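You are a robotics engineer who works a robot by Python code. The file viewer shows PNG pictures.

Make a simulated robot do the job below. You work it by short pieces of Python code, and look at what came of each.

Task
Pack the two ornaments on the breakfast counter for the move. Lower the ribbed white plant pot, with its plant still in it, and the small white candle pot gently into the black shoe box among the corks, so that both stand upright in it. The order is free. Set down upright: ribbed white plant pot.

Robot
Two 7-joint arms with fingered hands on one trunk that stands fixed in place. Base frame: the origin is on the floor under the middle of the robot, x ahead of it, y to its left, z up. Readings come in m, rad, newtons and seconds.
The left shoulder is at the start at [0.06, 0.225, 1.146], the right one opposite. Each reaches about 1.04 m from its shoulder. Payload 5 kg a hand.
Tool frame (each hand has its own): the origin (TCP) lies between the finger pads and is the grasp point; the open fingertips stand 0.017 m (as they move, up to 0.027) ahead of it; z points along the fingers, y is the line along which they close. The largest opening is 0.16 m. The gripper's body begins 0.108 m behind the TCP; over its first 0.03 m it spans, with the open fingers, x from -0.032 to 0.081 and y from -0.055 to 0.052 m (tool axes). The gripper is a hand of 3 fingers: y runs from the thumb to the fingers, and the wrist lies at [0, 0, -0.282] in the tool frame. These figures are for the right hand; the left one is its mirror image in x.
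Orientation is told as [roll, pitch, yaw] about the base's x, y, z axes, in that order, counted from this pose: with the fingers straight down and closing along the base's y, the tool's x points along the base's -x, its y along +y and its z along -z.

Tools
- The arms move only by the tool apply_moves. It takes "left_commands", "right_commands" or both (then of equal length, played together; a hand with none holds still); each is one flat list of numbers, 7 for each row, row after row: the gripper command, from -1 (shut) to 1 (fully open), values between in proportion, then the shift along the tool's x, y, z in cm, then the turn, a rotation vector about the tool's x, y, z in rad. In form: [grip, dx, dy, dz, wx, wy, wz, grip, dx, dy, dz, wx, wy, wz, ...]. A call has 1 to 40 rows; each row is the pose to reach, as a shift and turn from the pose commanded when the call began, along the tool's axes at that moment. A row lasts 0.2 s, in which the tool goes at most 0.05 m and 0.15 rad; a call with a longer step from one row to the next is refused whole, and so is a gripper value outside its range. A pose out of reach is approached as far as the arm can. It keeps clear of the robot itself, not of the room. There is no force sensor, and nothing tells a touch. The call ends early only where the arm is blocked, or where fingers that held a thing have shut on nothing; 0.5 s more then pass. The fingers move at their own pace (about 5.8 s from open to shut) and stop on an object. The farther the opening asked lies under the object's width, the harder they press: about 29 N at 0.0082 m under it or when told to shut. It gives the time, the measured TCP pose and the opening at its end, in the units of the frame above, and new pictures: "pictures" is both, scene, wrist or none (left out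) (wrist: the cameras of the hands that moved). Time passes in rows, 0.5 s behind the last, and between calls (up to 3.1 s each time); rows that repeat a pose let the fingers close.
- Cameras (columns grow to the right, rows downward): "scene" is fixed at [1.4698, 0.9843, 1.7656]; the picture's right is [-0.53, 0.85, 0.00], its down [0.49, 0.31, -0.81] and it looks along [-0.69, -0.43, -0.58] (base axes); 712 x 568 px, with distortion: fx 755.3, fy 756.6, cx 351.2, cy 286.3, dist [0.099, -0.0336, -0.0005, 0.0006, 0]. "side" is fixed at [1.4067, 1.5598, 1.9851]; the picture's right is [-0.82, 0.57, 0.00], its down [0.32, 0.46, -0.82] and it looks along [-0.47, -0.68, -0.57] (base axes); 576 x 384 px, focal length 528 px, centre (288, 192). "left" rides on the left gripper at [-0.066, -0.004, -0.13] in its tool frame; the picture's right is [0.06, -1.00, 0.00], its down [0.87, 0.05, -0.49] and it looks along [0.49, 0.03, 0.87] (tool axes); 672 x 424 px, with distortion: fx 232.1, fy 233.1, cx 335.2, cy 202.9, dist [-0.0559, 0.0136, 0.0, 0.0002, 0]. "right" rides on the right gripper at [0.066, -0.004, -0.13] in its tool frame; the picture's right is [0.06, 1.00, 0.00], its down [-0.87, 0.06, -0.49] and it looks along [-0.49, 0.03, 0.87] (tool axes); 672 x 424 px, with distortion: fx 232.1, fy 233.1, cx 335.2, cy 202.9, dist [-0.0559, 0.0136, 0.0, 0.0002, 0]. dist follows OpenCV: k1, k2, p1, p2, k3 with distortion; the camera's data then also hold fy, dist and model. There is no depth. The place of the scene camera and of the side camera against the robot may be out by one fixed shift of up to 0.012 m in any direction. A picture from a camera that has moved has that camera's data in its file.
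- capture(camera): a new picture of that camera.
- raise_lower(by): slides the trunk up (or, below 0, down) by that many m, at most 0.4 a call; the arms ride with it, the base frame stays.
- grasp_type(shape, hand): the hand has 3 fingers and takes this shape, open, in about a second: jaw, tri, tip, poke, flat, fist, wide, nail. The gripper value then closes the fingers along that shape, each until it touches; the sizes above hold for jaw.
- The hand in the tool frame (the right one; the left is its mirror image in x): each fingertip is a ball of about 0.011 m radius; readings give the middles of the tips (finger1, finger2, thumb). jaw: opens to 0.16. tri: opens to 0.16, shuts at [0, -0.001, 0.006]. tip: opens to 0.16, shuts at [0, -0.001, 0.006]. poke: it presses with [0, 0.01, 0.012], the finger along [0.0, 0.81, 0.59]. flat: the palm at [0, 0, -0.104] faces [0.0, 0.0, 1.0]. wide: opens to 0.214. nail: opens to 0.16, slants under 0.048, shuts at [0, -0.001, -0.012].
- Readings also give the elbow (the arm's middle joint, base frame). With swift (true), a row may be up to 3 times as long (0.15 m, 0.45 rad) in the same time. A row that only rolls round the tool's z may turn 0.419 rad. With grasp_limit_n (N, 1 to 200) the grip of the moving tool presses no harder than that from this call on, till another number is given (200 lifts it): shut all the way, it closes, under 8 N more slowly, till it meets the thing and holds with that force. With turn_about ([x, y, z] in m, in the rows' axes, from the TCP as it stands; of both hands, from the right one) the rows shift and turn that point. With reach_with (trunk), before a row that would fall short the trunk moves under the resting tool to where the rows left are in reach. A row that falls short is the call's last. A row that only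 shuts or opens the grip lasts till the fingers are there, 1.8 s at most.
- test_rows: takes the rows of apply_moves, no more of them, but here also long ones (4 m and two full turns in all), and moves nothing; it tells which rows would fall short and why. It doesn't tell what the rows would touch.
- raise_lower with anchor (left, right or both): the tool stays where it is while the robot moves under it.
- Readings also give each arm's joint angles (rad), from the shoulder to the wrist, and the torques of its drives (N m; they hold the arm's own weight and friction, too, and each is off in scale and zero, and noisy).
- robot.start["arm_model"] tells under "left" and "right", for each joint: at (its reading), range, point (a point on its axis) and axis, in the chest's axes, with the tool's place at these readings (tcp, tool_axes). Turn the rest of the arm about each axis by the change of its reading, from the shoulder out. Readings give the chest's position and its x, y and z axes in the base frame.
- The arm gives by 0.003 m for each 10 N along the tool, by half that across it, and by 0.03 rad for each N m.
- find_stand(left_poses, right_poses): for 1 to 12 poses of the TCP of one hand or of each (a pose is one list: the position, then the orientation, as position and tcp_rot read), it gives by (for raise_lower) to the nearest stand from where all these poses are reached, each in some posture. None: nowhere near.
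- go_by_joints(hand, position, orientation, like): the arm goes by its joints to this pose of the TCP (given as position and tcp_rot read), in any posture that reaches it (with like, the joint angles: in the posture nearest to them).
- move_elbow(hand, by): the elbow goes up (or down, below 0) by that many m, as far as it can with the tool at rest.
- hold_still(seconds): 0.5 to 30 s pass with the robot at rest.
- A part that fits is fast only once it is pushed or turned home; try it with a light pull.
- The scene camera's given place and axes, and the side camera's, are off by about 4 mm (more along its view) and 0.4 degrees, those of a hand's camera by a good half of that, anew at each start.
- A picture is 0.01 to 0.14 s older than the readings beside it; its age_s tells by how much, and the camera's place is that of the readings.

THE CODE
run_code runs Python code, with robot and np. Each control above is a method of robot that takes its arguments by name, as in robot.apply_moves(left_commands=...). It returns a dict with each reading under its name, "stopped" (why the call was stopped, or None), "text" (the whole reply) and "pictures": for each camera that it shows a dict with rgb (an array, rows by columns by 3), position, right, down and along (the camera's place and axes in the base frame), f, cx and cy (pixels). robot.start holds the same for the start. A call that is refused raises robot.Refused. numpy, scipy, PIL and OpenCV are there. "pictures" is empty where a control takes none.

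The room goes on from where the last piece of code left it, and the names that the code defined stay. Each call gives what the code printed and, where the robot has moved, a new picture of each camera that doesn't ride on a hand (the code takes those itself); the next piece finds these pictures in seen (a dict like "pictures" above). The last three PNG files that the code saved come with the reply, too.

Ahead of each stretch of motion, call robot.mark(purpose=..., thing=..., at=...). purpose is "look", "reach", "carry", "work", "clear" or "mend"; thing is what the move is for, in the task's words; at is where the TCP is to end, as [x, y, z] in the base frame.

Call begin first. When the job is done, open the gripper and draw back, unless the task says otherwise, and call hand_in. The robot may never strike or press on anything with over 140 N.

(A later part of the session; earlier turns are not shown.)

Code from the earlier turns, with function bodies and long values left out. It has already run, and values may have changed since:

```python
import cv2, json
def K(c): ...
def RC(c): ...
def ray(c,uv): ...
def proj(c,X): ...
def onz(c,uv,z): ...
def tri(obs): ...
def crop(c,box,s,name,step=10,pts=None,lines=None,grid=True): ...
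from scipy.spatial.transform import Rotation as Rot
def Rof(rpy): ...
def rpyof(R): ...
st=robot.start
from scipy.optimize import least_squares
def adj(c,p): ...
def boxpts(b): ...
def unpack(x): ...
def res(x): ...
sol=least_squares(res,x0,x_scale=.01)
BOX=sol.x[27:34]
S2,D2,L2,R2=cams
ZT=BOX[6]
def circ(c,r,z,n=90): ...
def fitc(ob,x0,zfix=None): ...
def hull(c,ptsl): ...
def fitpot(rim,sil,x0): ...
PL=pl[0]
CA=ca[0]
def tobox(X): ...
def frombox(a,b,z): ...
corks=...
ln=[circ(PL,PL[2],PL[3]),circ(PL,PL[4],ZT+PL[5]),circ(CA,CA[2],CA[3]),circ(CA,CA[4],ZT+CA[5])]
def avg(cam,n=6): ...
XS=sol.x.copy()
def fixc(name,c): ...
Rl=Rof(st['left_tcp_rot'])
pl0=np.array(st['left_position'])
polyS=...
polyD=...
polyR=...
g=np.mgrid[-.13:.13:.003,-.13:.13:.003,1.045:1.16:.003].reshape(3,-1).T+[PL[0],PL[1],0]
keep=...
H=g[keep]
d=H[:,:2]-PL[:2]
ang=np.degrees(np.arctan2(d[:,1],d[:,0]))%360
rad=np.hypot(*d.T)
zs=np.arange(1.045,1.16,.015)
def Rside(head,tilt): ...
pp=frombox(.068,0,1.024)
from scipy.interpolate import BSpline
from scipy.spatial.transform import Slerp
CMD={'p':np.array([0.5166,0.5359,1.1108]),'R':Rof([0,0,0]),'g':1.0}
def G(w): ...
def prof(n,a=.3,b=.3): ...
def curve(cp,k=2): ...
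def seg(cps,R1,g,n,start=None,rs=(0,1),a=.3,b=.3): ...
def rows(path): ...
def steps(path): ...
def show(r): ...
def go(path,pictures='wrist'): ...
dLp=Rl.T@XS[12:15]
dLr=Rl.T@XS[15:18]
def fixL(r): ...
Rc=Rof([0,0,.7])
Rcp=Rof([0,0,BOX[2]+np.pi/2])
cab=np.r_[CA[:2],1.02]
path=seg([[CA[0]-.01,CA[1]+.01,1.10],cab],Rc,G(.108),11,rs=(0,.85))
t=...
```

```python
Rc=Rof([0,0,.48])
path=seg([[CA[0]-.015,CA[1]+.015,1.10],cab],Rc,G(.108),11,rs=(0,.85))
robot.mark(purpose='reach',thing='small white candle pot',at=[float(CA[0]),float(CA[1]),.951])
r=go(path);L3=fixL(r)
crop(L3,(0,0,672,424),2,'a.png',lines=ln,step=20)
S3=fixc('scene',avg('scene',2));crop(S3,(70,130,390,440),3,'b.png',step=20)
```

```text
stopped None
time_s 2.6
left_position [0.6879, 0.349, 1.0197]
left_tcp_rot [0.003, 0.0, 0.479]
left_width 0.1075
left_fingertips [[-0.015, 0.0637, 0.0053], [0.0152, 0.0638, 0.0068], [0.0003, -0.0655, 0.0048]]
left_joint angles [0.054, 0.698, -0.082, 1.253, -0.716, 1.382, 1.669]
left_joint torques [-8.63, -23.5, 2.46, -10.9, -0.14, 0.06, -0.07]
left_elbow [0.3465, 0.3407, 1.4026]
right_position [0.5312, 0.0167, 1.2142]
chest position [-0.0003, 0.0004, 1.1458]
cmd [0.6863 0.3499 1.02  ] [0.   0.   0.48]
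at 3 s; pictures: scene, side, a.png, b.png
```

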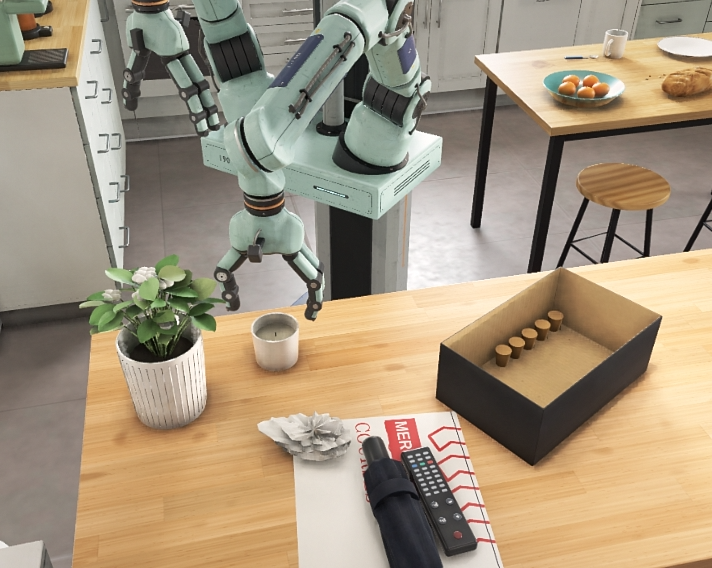

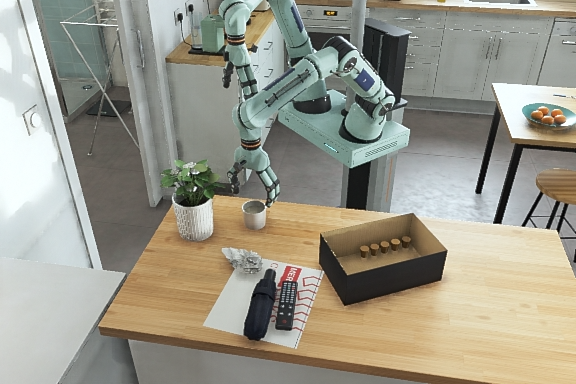

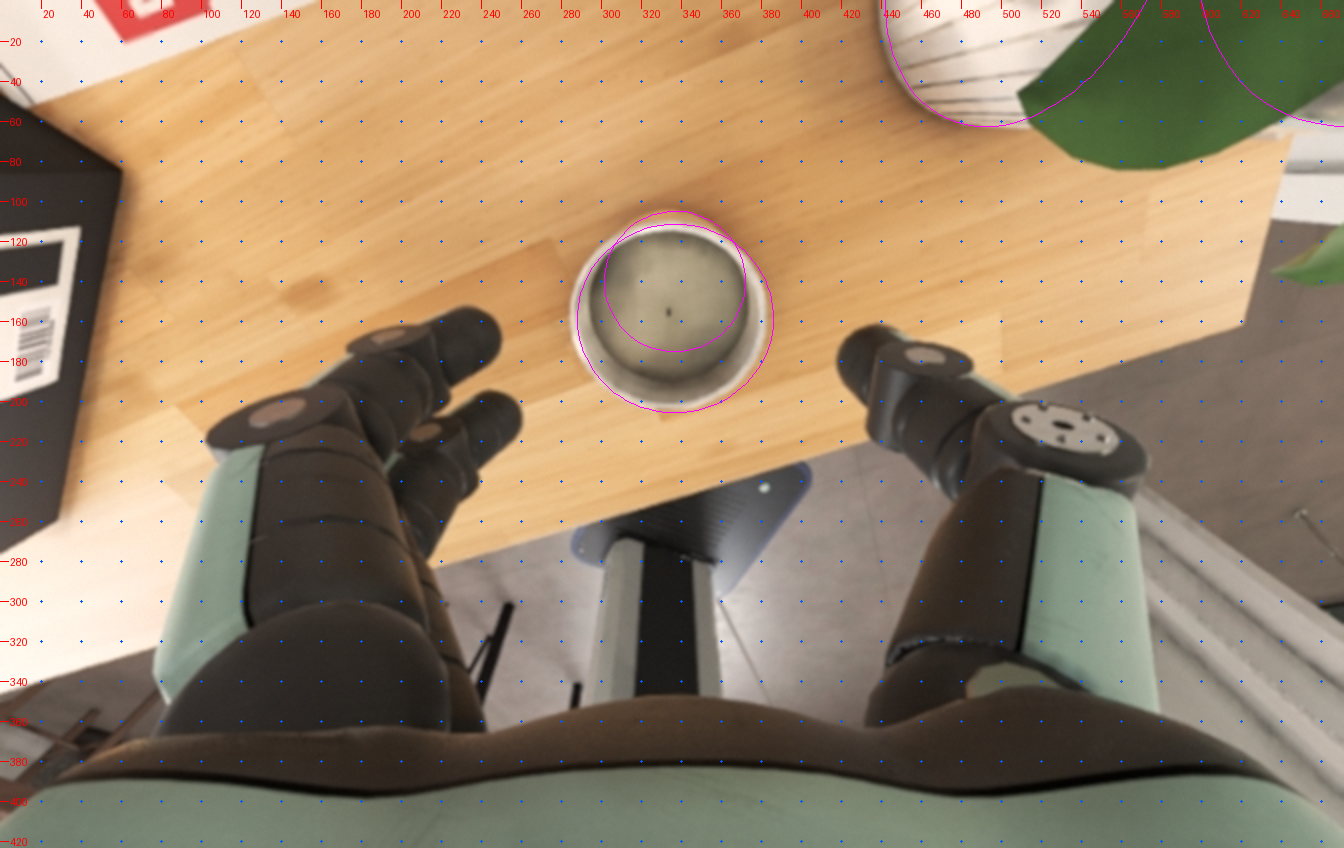

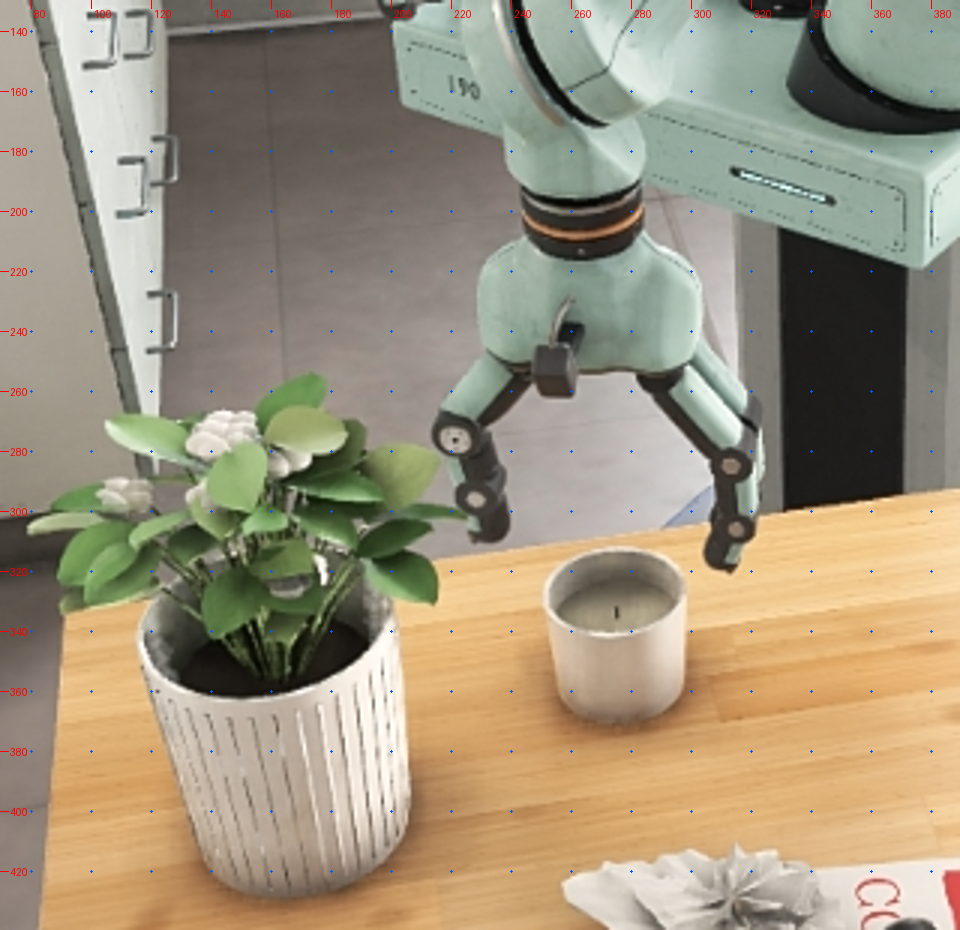

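```python
cf=fitc([(L3,[(284.5,155),(383.3,157),(334,109.5),(333,203.8)])],[CA[0],CA[1],.04,.968],.968);print(cf)
CC=(onz(L3,(284.5,156),.968)+onz(L3,(383.3,157),.968)+onz(L3,(334,109.5),.968)+onz(L3,(333,203.8),.968))/4;print(CC)
off=np.array(r['left_position'])-CMD['p']
cg=np.r_[CC[:2]-off[:2]*.7,.950];print(cg)
path=seg([cg+[0,0,.03],cg],Rc,G(.108),5)
path+= [(cg,Rc,-1.)]*1
r=robot.apply_moves(left_commands=rows(path),grasp_limit_n=16,pictures='wrist');CMD.update(p=cg,g=-1.);show(r)
L4=fixL(r);crop(L4,(0,0,672,424),2,'a.png',grid=False)
```

```text
(array([0.6869, 0.3532, 0.0399, 0.968 ]), array([-0.2, -0.2,  0.2,  0.2]))
[0.6888 0.3542 0.968 ]
[0.6876 0.3548 0.95  ]
stopped None
time_s 6.5
left_position [0.6875, 0.3537, 0.949]
left_tcp_rot [0.003, -0.002, 0.479]
left_width 0.0669
left_fingertips [[-0.0148, 0.0412, 0.0066], [0.0147, 0.0424, 0.006], [0.0002, -0.0485, 0.0048]]
left_joint angles [0.112, 0.768, -0.058, 1.314, -0.695, 1.215, 1.745]
left_joint torques [-9.17, -24.18, 2.93, -9.65, -0.22, -0.11, -0.04]
left_elbow [0.3648, 0.3497, 1.3774]
right_position [0.5312, 0.0165, 1.2142]
chest position [-0.0003, 0.0003, 1.146]
cmd [0.6876 0.3548 0.95  ] [0.   0.   0.48]
at 7 s; pictures: scene, side, a.png
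```

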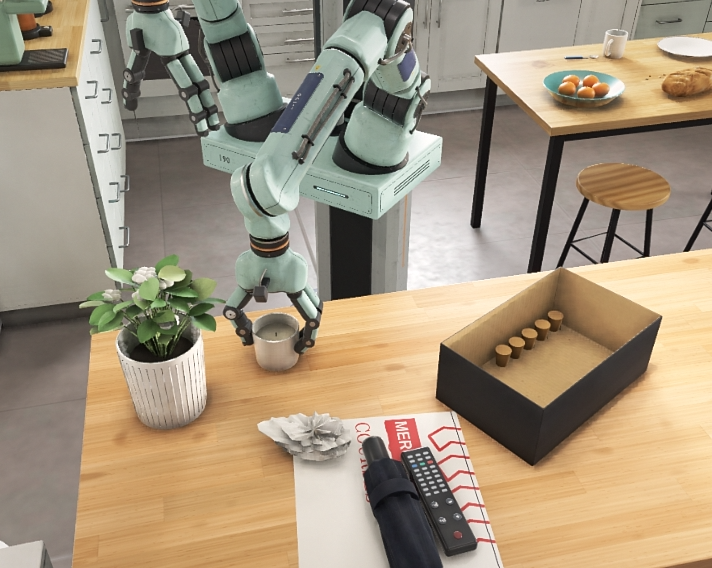

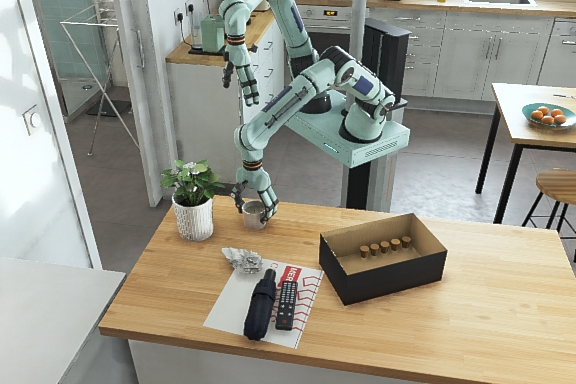

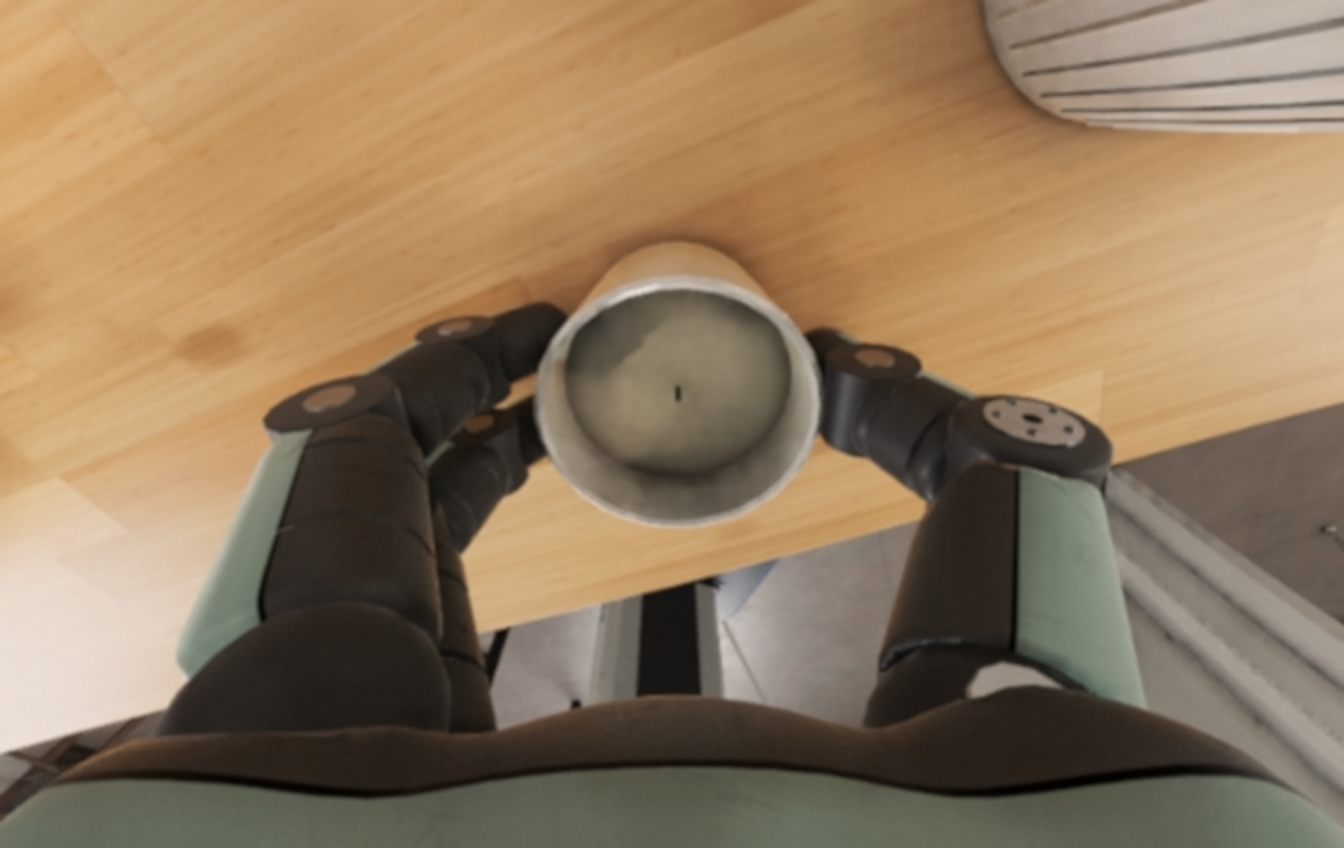

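```python
cp=frombox(-.056,0,.953)
path=seg([cg+[-.003,.003,.10],cg+[-.07,.11,.18],np.r_[cp[:2],1.13]+[.01,-.018,0],np.r_[cp[:2],1.08]],Rcp,-1.,19,rs=(.2,.92))
print(steps(path).max(0))
robot.mark(purpose='carry',thing='small white candle pot',at=[float(x) for x in cp])
r=go(path);L5=fixL(r)
bp=boxpts(BOX);bl=[[bp[k+'_t'] for k in'ABCDA'],[bp[k+'_b'] for k in'ABCDA']]+[circ(c,.0137,.9335) for c in corks]
crop(L5,(0,0,672,424),2,'a.png',lines=bl+[circ(cp,.038,.903)],step=20)
```

```text
[0.0402 0.0952]
stopped None
time_s 10.8
left_position [0.4527, 0.7745, 1.0798]
left_tcp_rot [0.001, -0.002, 1.296]
left_width 0.0658
left_fingertips [[-0.0148, 0.0393, 0.0069], [0.0148, 0.0415, 0.0072], [0.0002, -0.0485, 0.0048]]
left_joint angles [0.695, 0.559, -0.291, 0.942, -0.555, 1.648, 1.45]
left_joint torques [-6.77, -25.97, 1.13, -11.27, -0.12, -0.08, 0.11]
left_elbow [0.2409, 0.4898, 1.388]
right_position [0.5311, 0.0167, 1.2142]
chest position [-0.0004, 0.0005, 1.1453]
cmd [0.4519 0.7748 1.08  ] [0.     0.     1.2965]
at 11 s; pictures: scene, side, a.png
```

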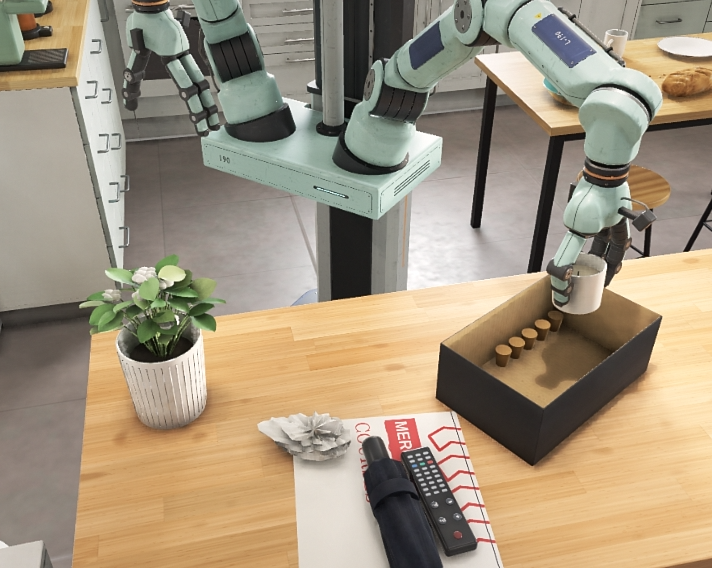

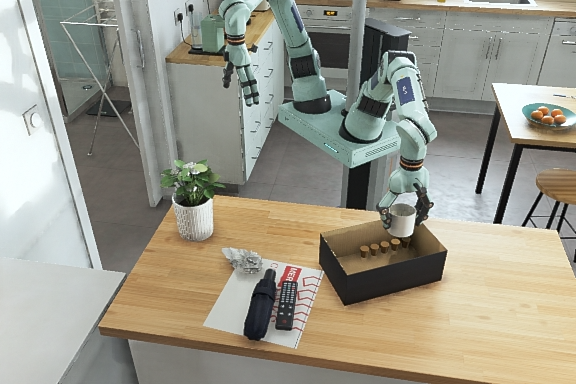

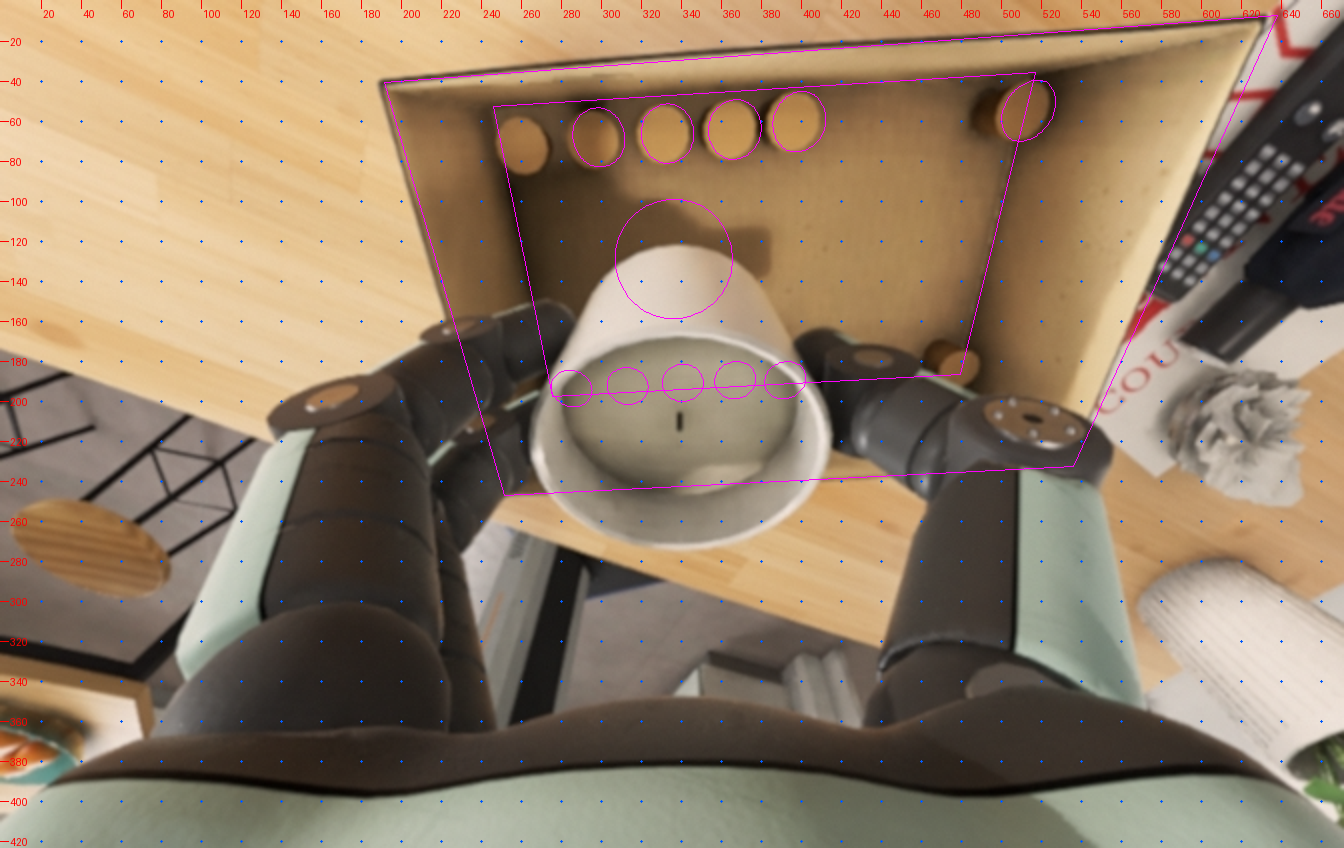

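```python
S5=fixc('scene',avg('scene',3));D5=fixc('side',avg('side',3))
r5=r
rr=robot.capture(camera='left');print(rr.keys());L5b=dict(L5);L5b['rgb']=rr['pictures']['left']['rgb']
crop(S5,(530,220,650,330),9,'a.png');crop(D5,(370,180,440,250),14,'b.png',step=5);crop(L5b,(240,105,440,290),5,'c.png')
```

```text
dict_keys(['stopped', 'text', 'taken', 'pictures'])
at 11 s; pictures: a.png, b.png, c.png
```

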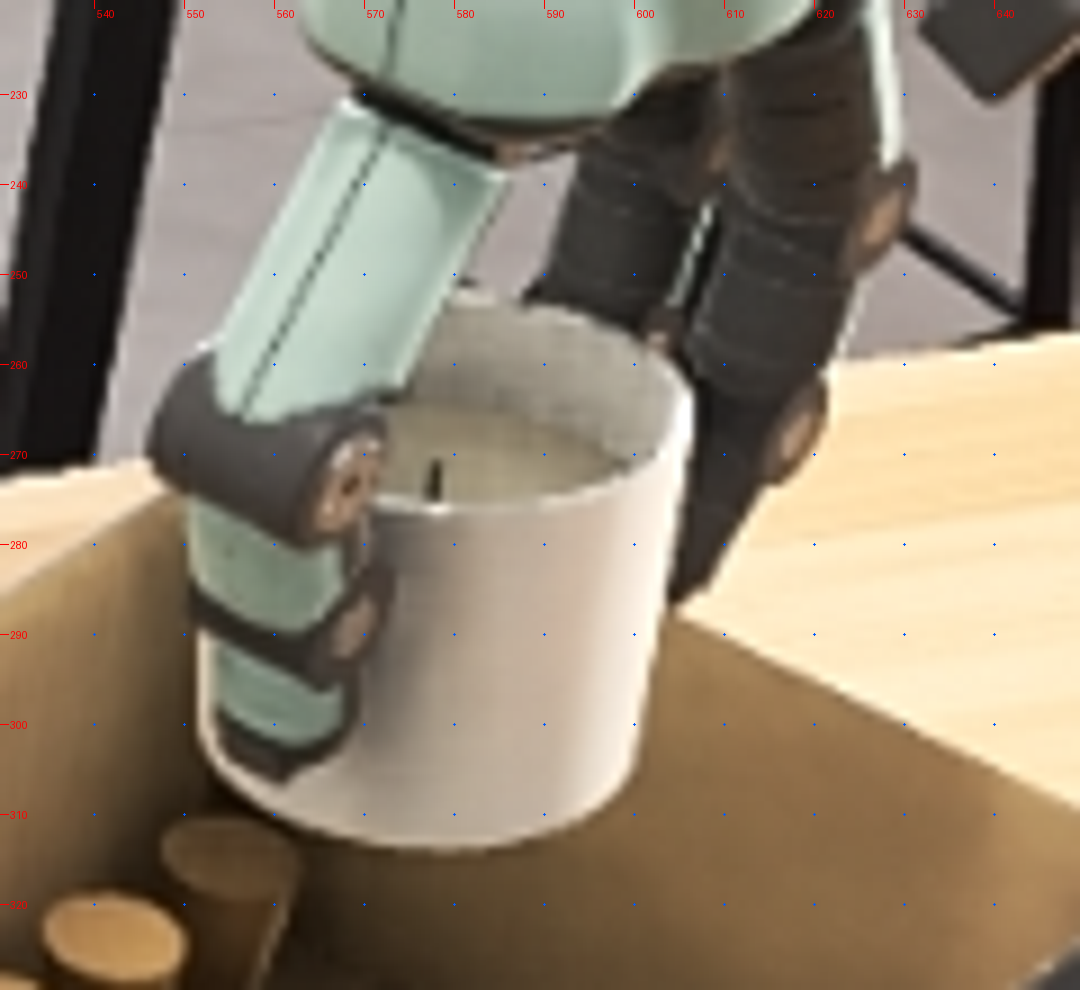

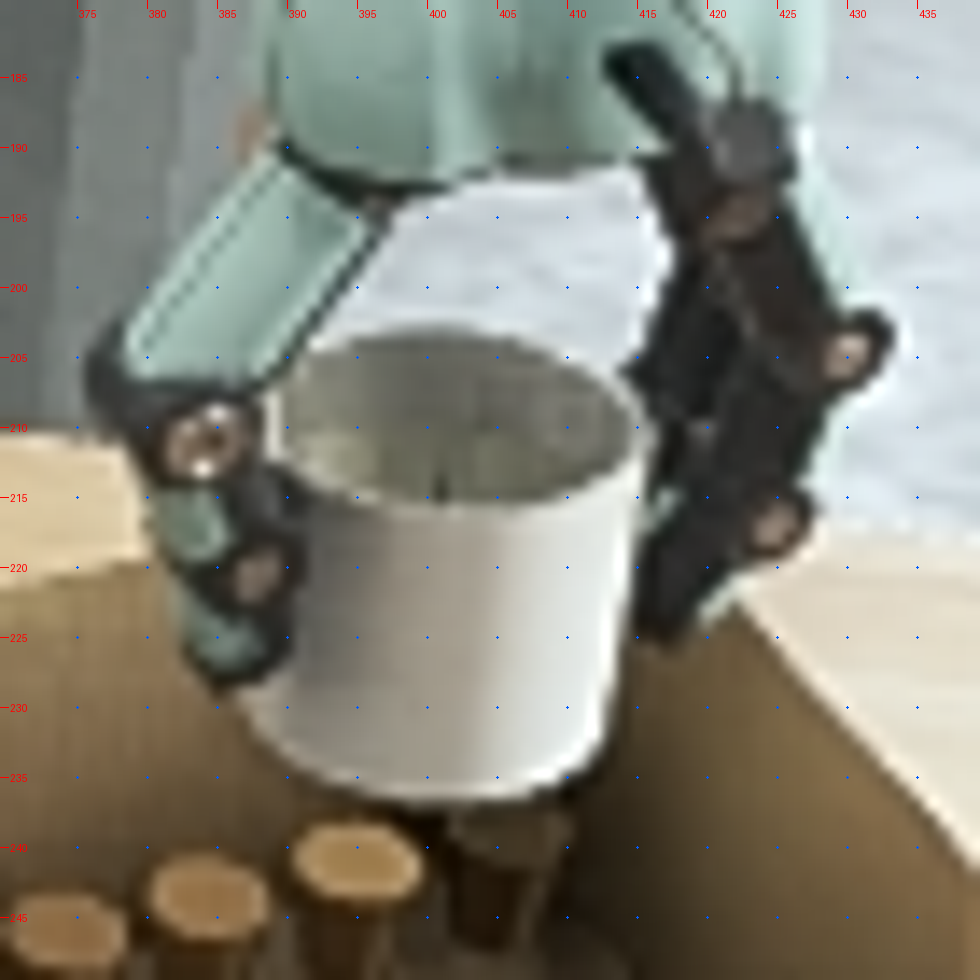

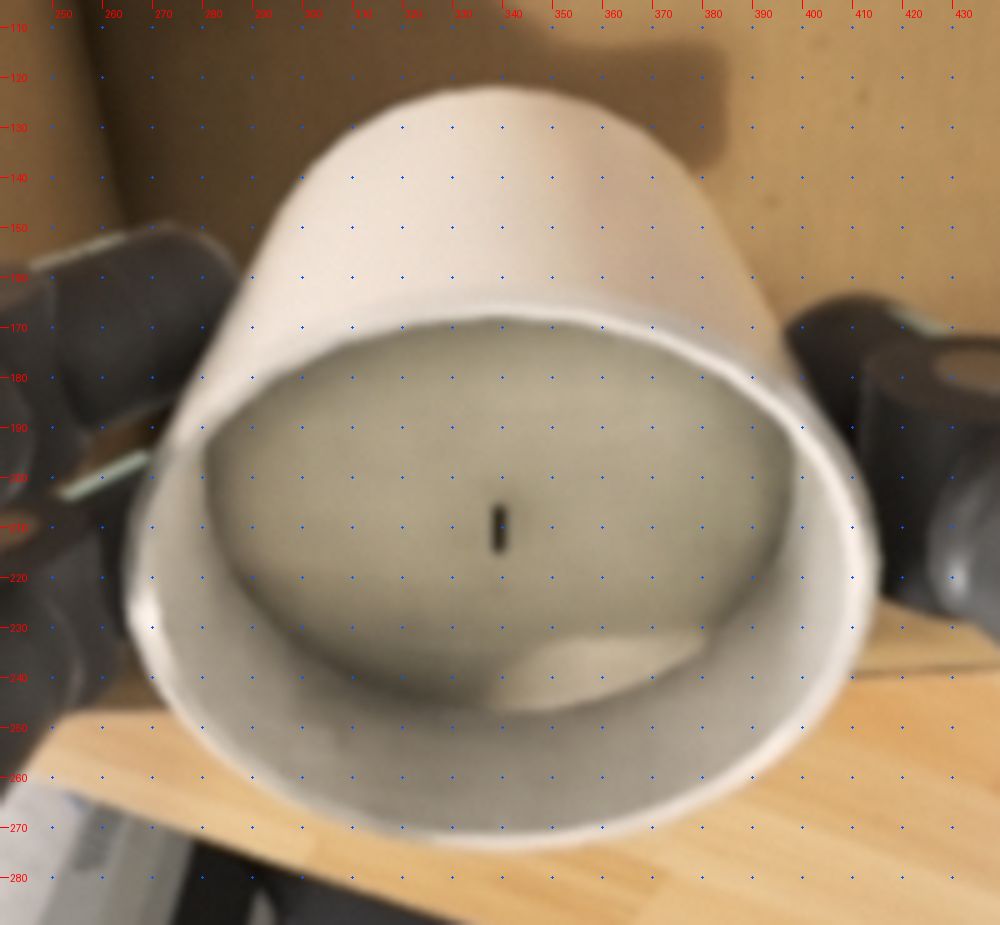

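```python
def potrings(M,x,n=360):
    _,_,rt,zt,rb,ch=M;h=zt-ZT;Rm=Rot.from_rotvec([x[3],x[4],0]).as_matrix()
    return [circ([0,0],r_,z_,n)@Rm.T+x[:3] for r_,z_ in[(rt,h),(rb,ch),(rb-.3*ch,.3*ch),(rb-ch,0)]]
def fitpose(M,rim,sil,x0):
    def f(x):
        rg=potrings(M,x);r=[]
        for c,uvs in rim:
            pp=proj(c,rg[0]).astype(np.float32);w=.5 if c['f']<300 else 1
            r+=[w*cv2.pointPolygonTest(pp,(float(u),float(v)),True) for u,v in uvs]
        for c,uvs in sil:
            h=hull(c,rg);w=.5 if c['f']<300 else 1
            r+=[w*cv2.pointPolygonTest(h,(float(u),float(v)),True) for u,v in uvs]
        return r
    s=least_squares(lambda y:f(y-1),np.array(x0)+1,diff_step=2e-4);return s.x-1,np.round(s.fun,1)
x5,e=fitpose(CA,[(L5b,[(264.5,218),(415.5,218),(340,275),(340,163.5),(280,252.5),(400,252),(310,270),(370,270.5)]),(S5,[(606.7,265),(582,251.8),(580,277),(597,274.8)]),(D5,[(416,210),(401,202.3),(403,216.5),(388.5,208)])],
 [(L5b,[(340,121.8),(320,125),(360,126),(300,141),(380,142),(288,162),(392,163)]),(S5,[(578,314),(565,312),(592,311.5),(600,304),(603,290),(551.3,298),(556,307.5)]),(D5,[(400,236.7),(392,234.5),(409,235.5),(413.3,229),(387,230.5)])],[.45,.78,1.03,0,0])
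print(x5,e,np.degrees(np.hypot(*x5[3:])))
R5=Rof(r5['left_tcp_rot']);p5=np.array(r5['left_position'])
print('base in tool',R5.T@(x5[:3]-p5),'tilt in tool',R5.T@np.r_[x5[3:],0])
x4,e=fitpose(CA,[(L4,[(267.5,198),(410.5,198),(339,263.5),(339,139)])],[(L4,[(339,120),(307,132),(371,133)])],[.688,.353,.9,0,0]);print(x4,e)
crop(L5b,(240,105,440,290),4,'c.png',lines=potrings(CA,x5),grid=False)
print([tobox(onz(L5,uv,.9335)) for uv in[(260.5,72),(297,68),(331,66),(364.5,63.5),(396.5,60),(510.5,55),(478,182.5)]],[tobox(onz(L5,uv,1.0146)) for uv in[(189,39.5),(631,9)]])
```

```text
[ 0.4538  0.7744  1.0392  0.1243 -0.0459] [-0.5 -0.2 -0.3  0.7 -0.2 -0.1 -0.1 -0.4 -0.2 -0.4 -0.2 -0.3  0.  -0.5  0.1  1.3 -0.3 -0.5 -0.2  0.3  0.1  0.  -0.  -0.6 -0.6 -0.3  0.4 -0.1  0.1
 -0.4 -0.2  0.1 -0.2  0.2 -0.5] 7.593872167853993
base in tool [-0.0001 -0.0011  0.0406] tilt in tool [ 0.0104 -0.1321 -0.0002]
[ 0.6867  0.3535  0.898   0.0005 -0.0086] [ 0.1  0.1 -0.1 -0.  -0.2  0.1  0.1]
[array([-0.1321,  0.0727,  0.9335]), array([-0.093 ,  0.0735,  0.9335]), array([-0.0573,  0.073 ,  0.9335]), array([-0.0225,  0.0732,  0.9335]), array([0.0106, 0.0746, 0.9335]), array([0.1294, 0.0743, 0.9335]), array([ 0.1275, -0.0703,  0.9335])] [array([-0.156 ,  0.0951,  1.0146]), array([0.1501, 0.0938, 1.0146])]
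at 11 s; pictures: c.png
```

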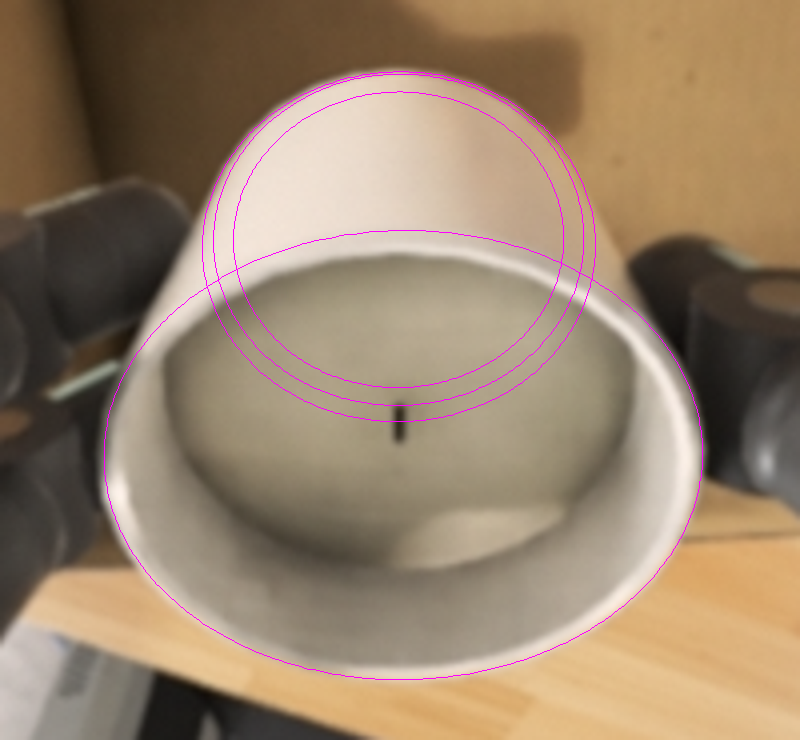

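```python
Rcp2=Rot.from_rotvec(-np.r_[x5[3:],0]).as_matrix()@Rcp
bt=R5.T@(x5[:3]-p5)
cp2=frombox(-.057,0,.9015)-Rcp2@bt;print(cp2)
path=seg([cp2+[0,0,.008]],Rcp2,-1.,8,rs=(0,.7),b=.5)
robot.mark(purpose='carry',thing='small white candle pot',at=[float(x) for x in cp2])
r=go(path);r6=r;L6=fixL(r)
R6=Rof(r['left_tcp_rot']);p6=np.array(r['left_position'])
rg=[(g_-p5)@R5@R6.T+p6 for g_ in potrings(CA,x5)]
crop(L6,(0,0,672,424),2,'a.png',lines=rg[:2]+bl,grid=False)
```

```text
[0.4517 0.7804 0.9418]
stopped None
time_s 12.8
left_position [0.453, 0.7808, 0.9503]
left_tcp_rot [0.009, 0.131, 1.295]
left_width 0.0658
left_fingertips [[-0.0148, 0.0393, 0.0069], [0.0147, 0.0412, 0.0067], [0.0002, -0.0485, 0.0048]]
left_joint angles [0.801, 0.785, -0.272, 0.845, -0.457, 1.63, 1.4]
left_joint torques [-7.38, -29.15, 0.06, -11.39, 0.09, 0.15, -0.01]
left_elbow [0.2666, 0.5272, 1.3086]
right_position [0.5311, 0.0167, 1.2142]
chest position [-0.0004, 0.0005, 1.1453]
cmd [0.4517 0.7804 0.9498] [0.0105 0.1321 1.2972]
at 13 s; pictures: scene, side, a.png
```

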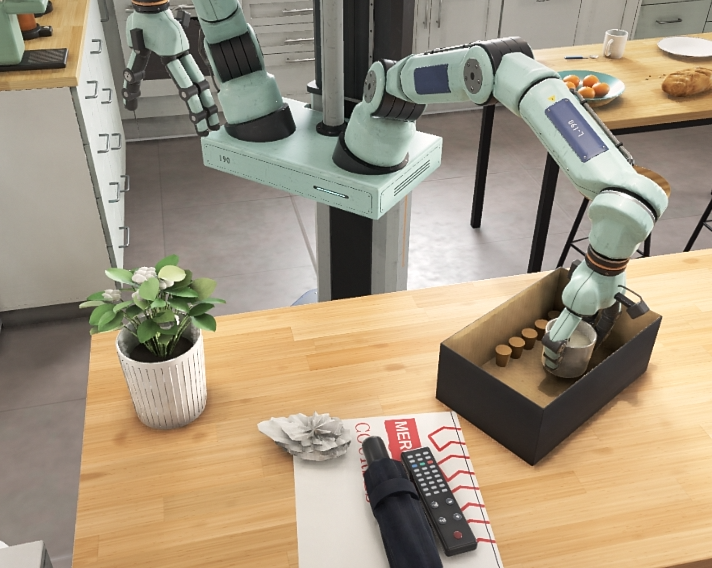

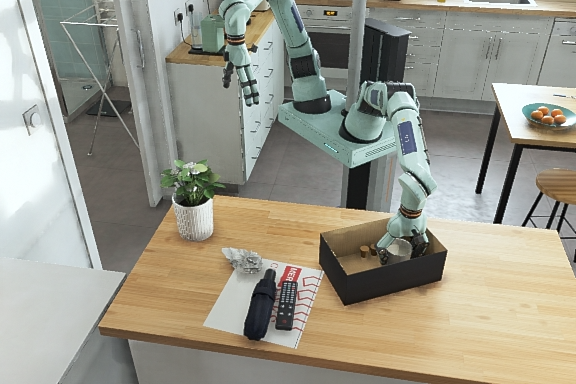

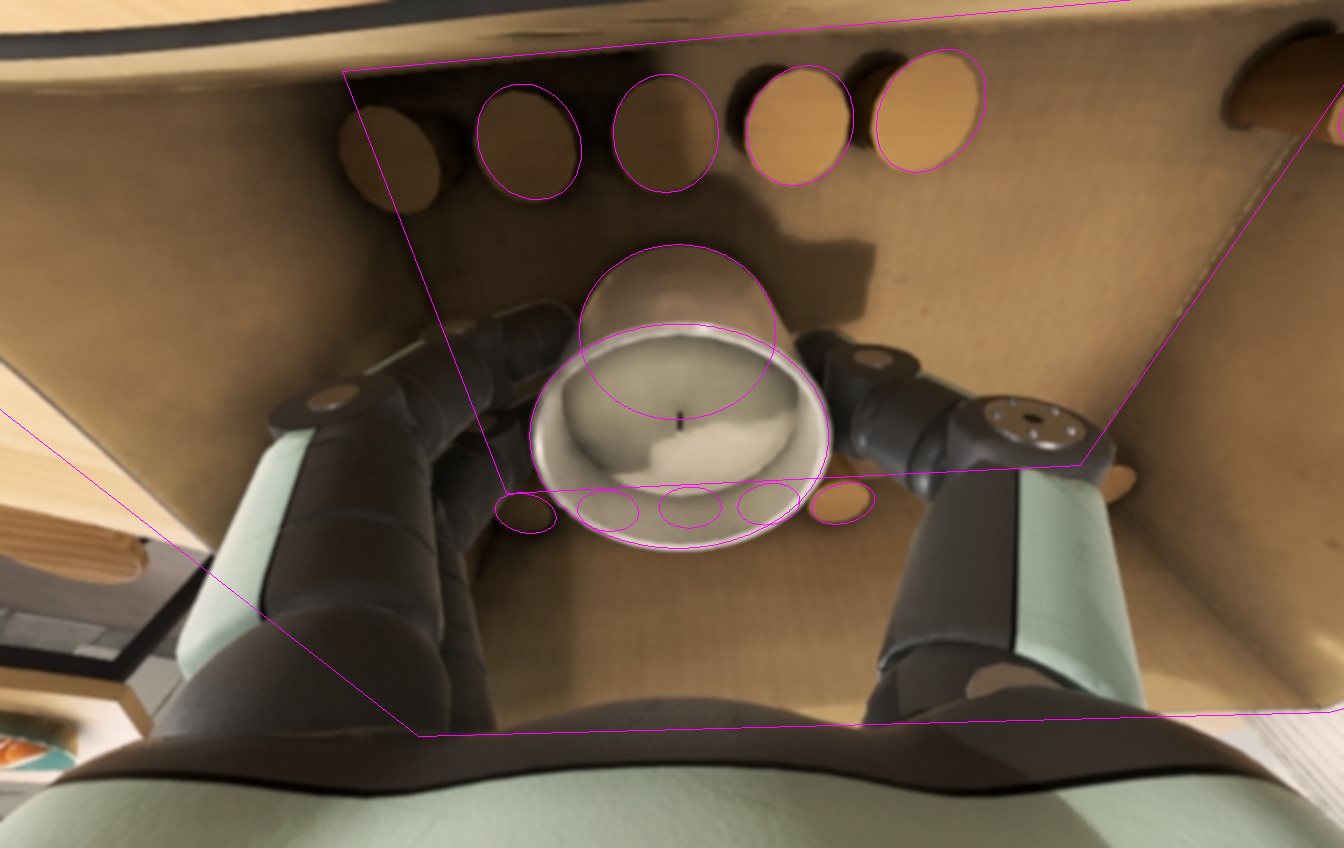

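```python
cp3=cp2+[0,0,-.001]
r=go(seg([cp3],Rcp2,-1.,4,a=.2,b=.6));r7=r;L7=fixL(r)
R7=Rof(r['left_tcp_rot']);p7=np.array(r['left_position'])
rg=[(g_-p5)@R5@R7.T+p7 for g_ in potrings(CA,x5)]
crop(L7,(200,90,480,300),4,'a.png',lines=rg[:2],grid=False)
S7=fixc('scene',avg('scene',3));crop(S7,(500,290,640,410),7,'b.png',grid=False)
```

```text
stopped None
time_s 14.0
left_position [0.4528, 0.7789, 0.943]
left_tcp_rot [0.011, 0.127, 1.294]
left_width 0.0658
left_fingertips [[-0.0148, 0.0393, 0.0069], [0.0147, 0.0412, 0.0067], [0.0002, -0.0485, 0.0048]]
left_joint angles [0.801, 0.787, -0.272, 0.862, -0.449, 1.604, 1.414]
left_joint torques [-6.7, -25.63, 0.06, -9.47, -0.07, 0.13, -0.02]
left_elbow [0.2709, 0.5312, 1.3054]
right_position [0.5311, 0.0164, 1.2141]
chest position [-0.0004, 0.0002, 1.1454]
cmd [0.4517 0.7804 0.9408] [0.0105 0.1321 1.2972]
at 14 s; pictures: scene, side, a.png, b.png
```

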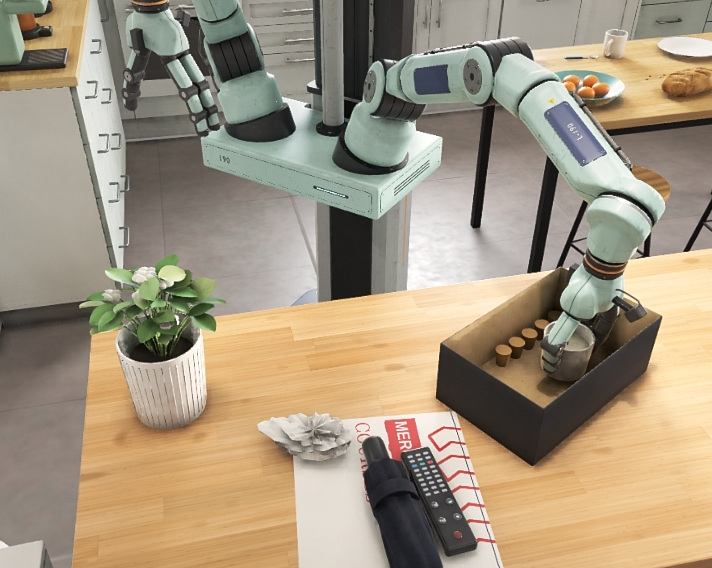

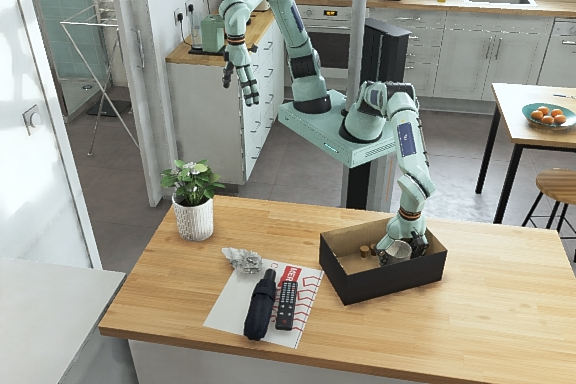

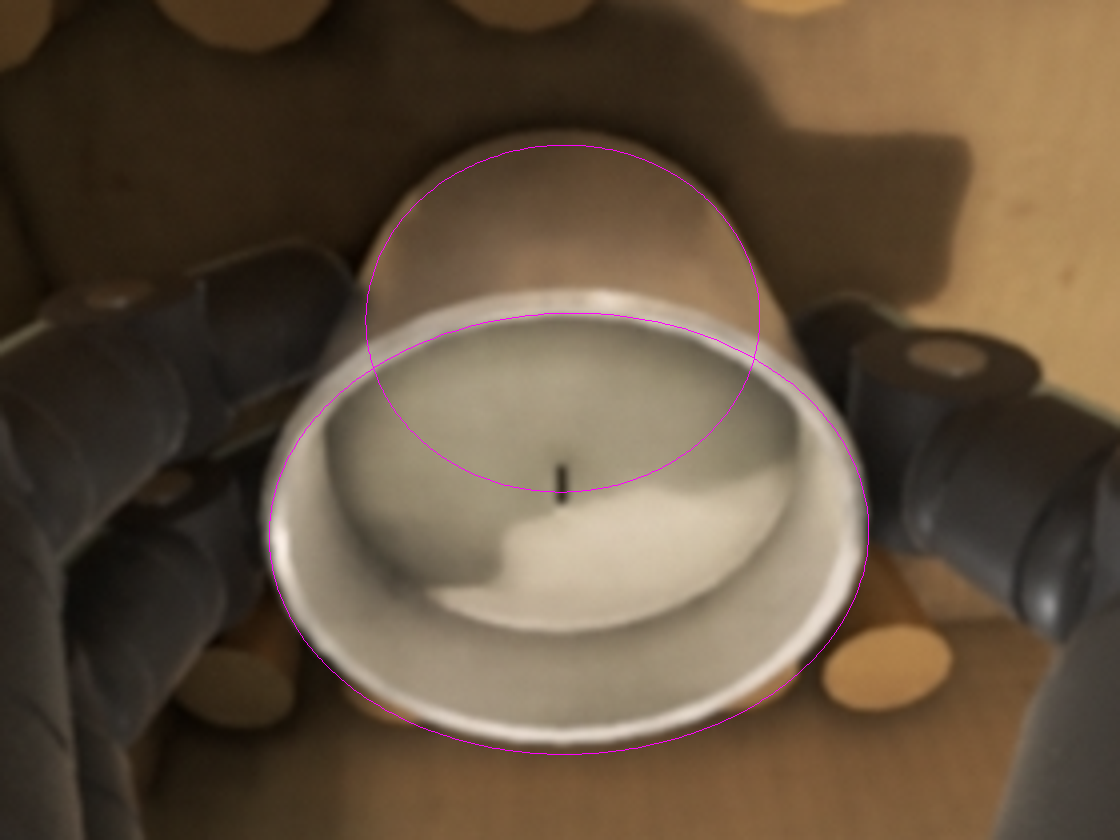

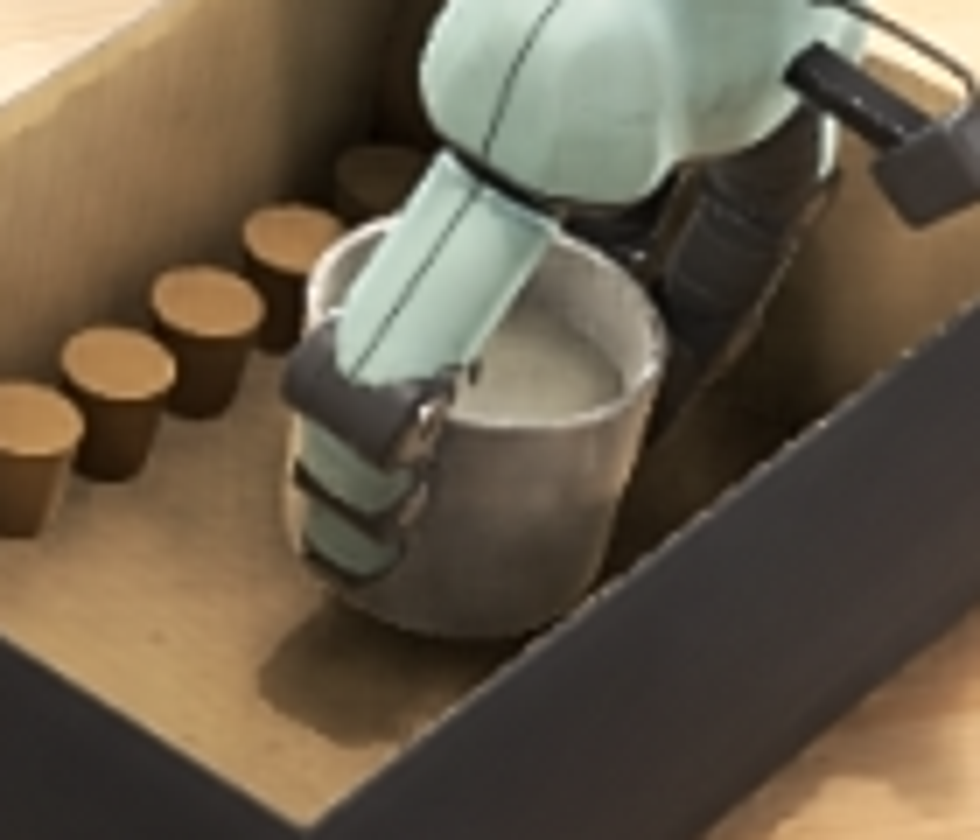

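```python
up=cp3+[0,0,.125]
robot.mark(purpose='clear',thing='small white candle pot',at=[float(x) for x in up])
g=G(.097)
path=[(cp3,Rcp2,g)]+seg([up],Rof([0,0,1.25]),g,6,rs=(.4,1))
r=go(path);L8=fixL(r)
crop(L8,(0,0,672,424),2,'a.png',lines=bl,step=20)
```

```text
stopped None
time_s 17.1
left_position [0.4518, 0.78, 1.0659]
left_tcp_rot [-0.001, 0.003, 1.249]
left_width 0.0961
left_fingertips [[-0.0148, 0.0588, 0.006], [0.0151, 0.0585, 0.0062], [-0.0003, -0.0613, 0.0049]]
left_joint angles [0.7, 0.581, -0.318, 0.935, -0.517, 1.628, 1.389]
left_joint torques [-5.08, -24.6, 0.42, -10.77, -0.18, 0.06, 0.03]
left_elbow [0.2453, 0.4965, 1.3841]
right_position [0.5311, 0.0166, 1.2141]
chest position [-0.0003, 0.0006, 1.1453]
cmd [0.4517 0.7804 1.0658] [0.   0.   1.25]
at 17 s; pictures: scene, side, a.png
```

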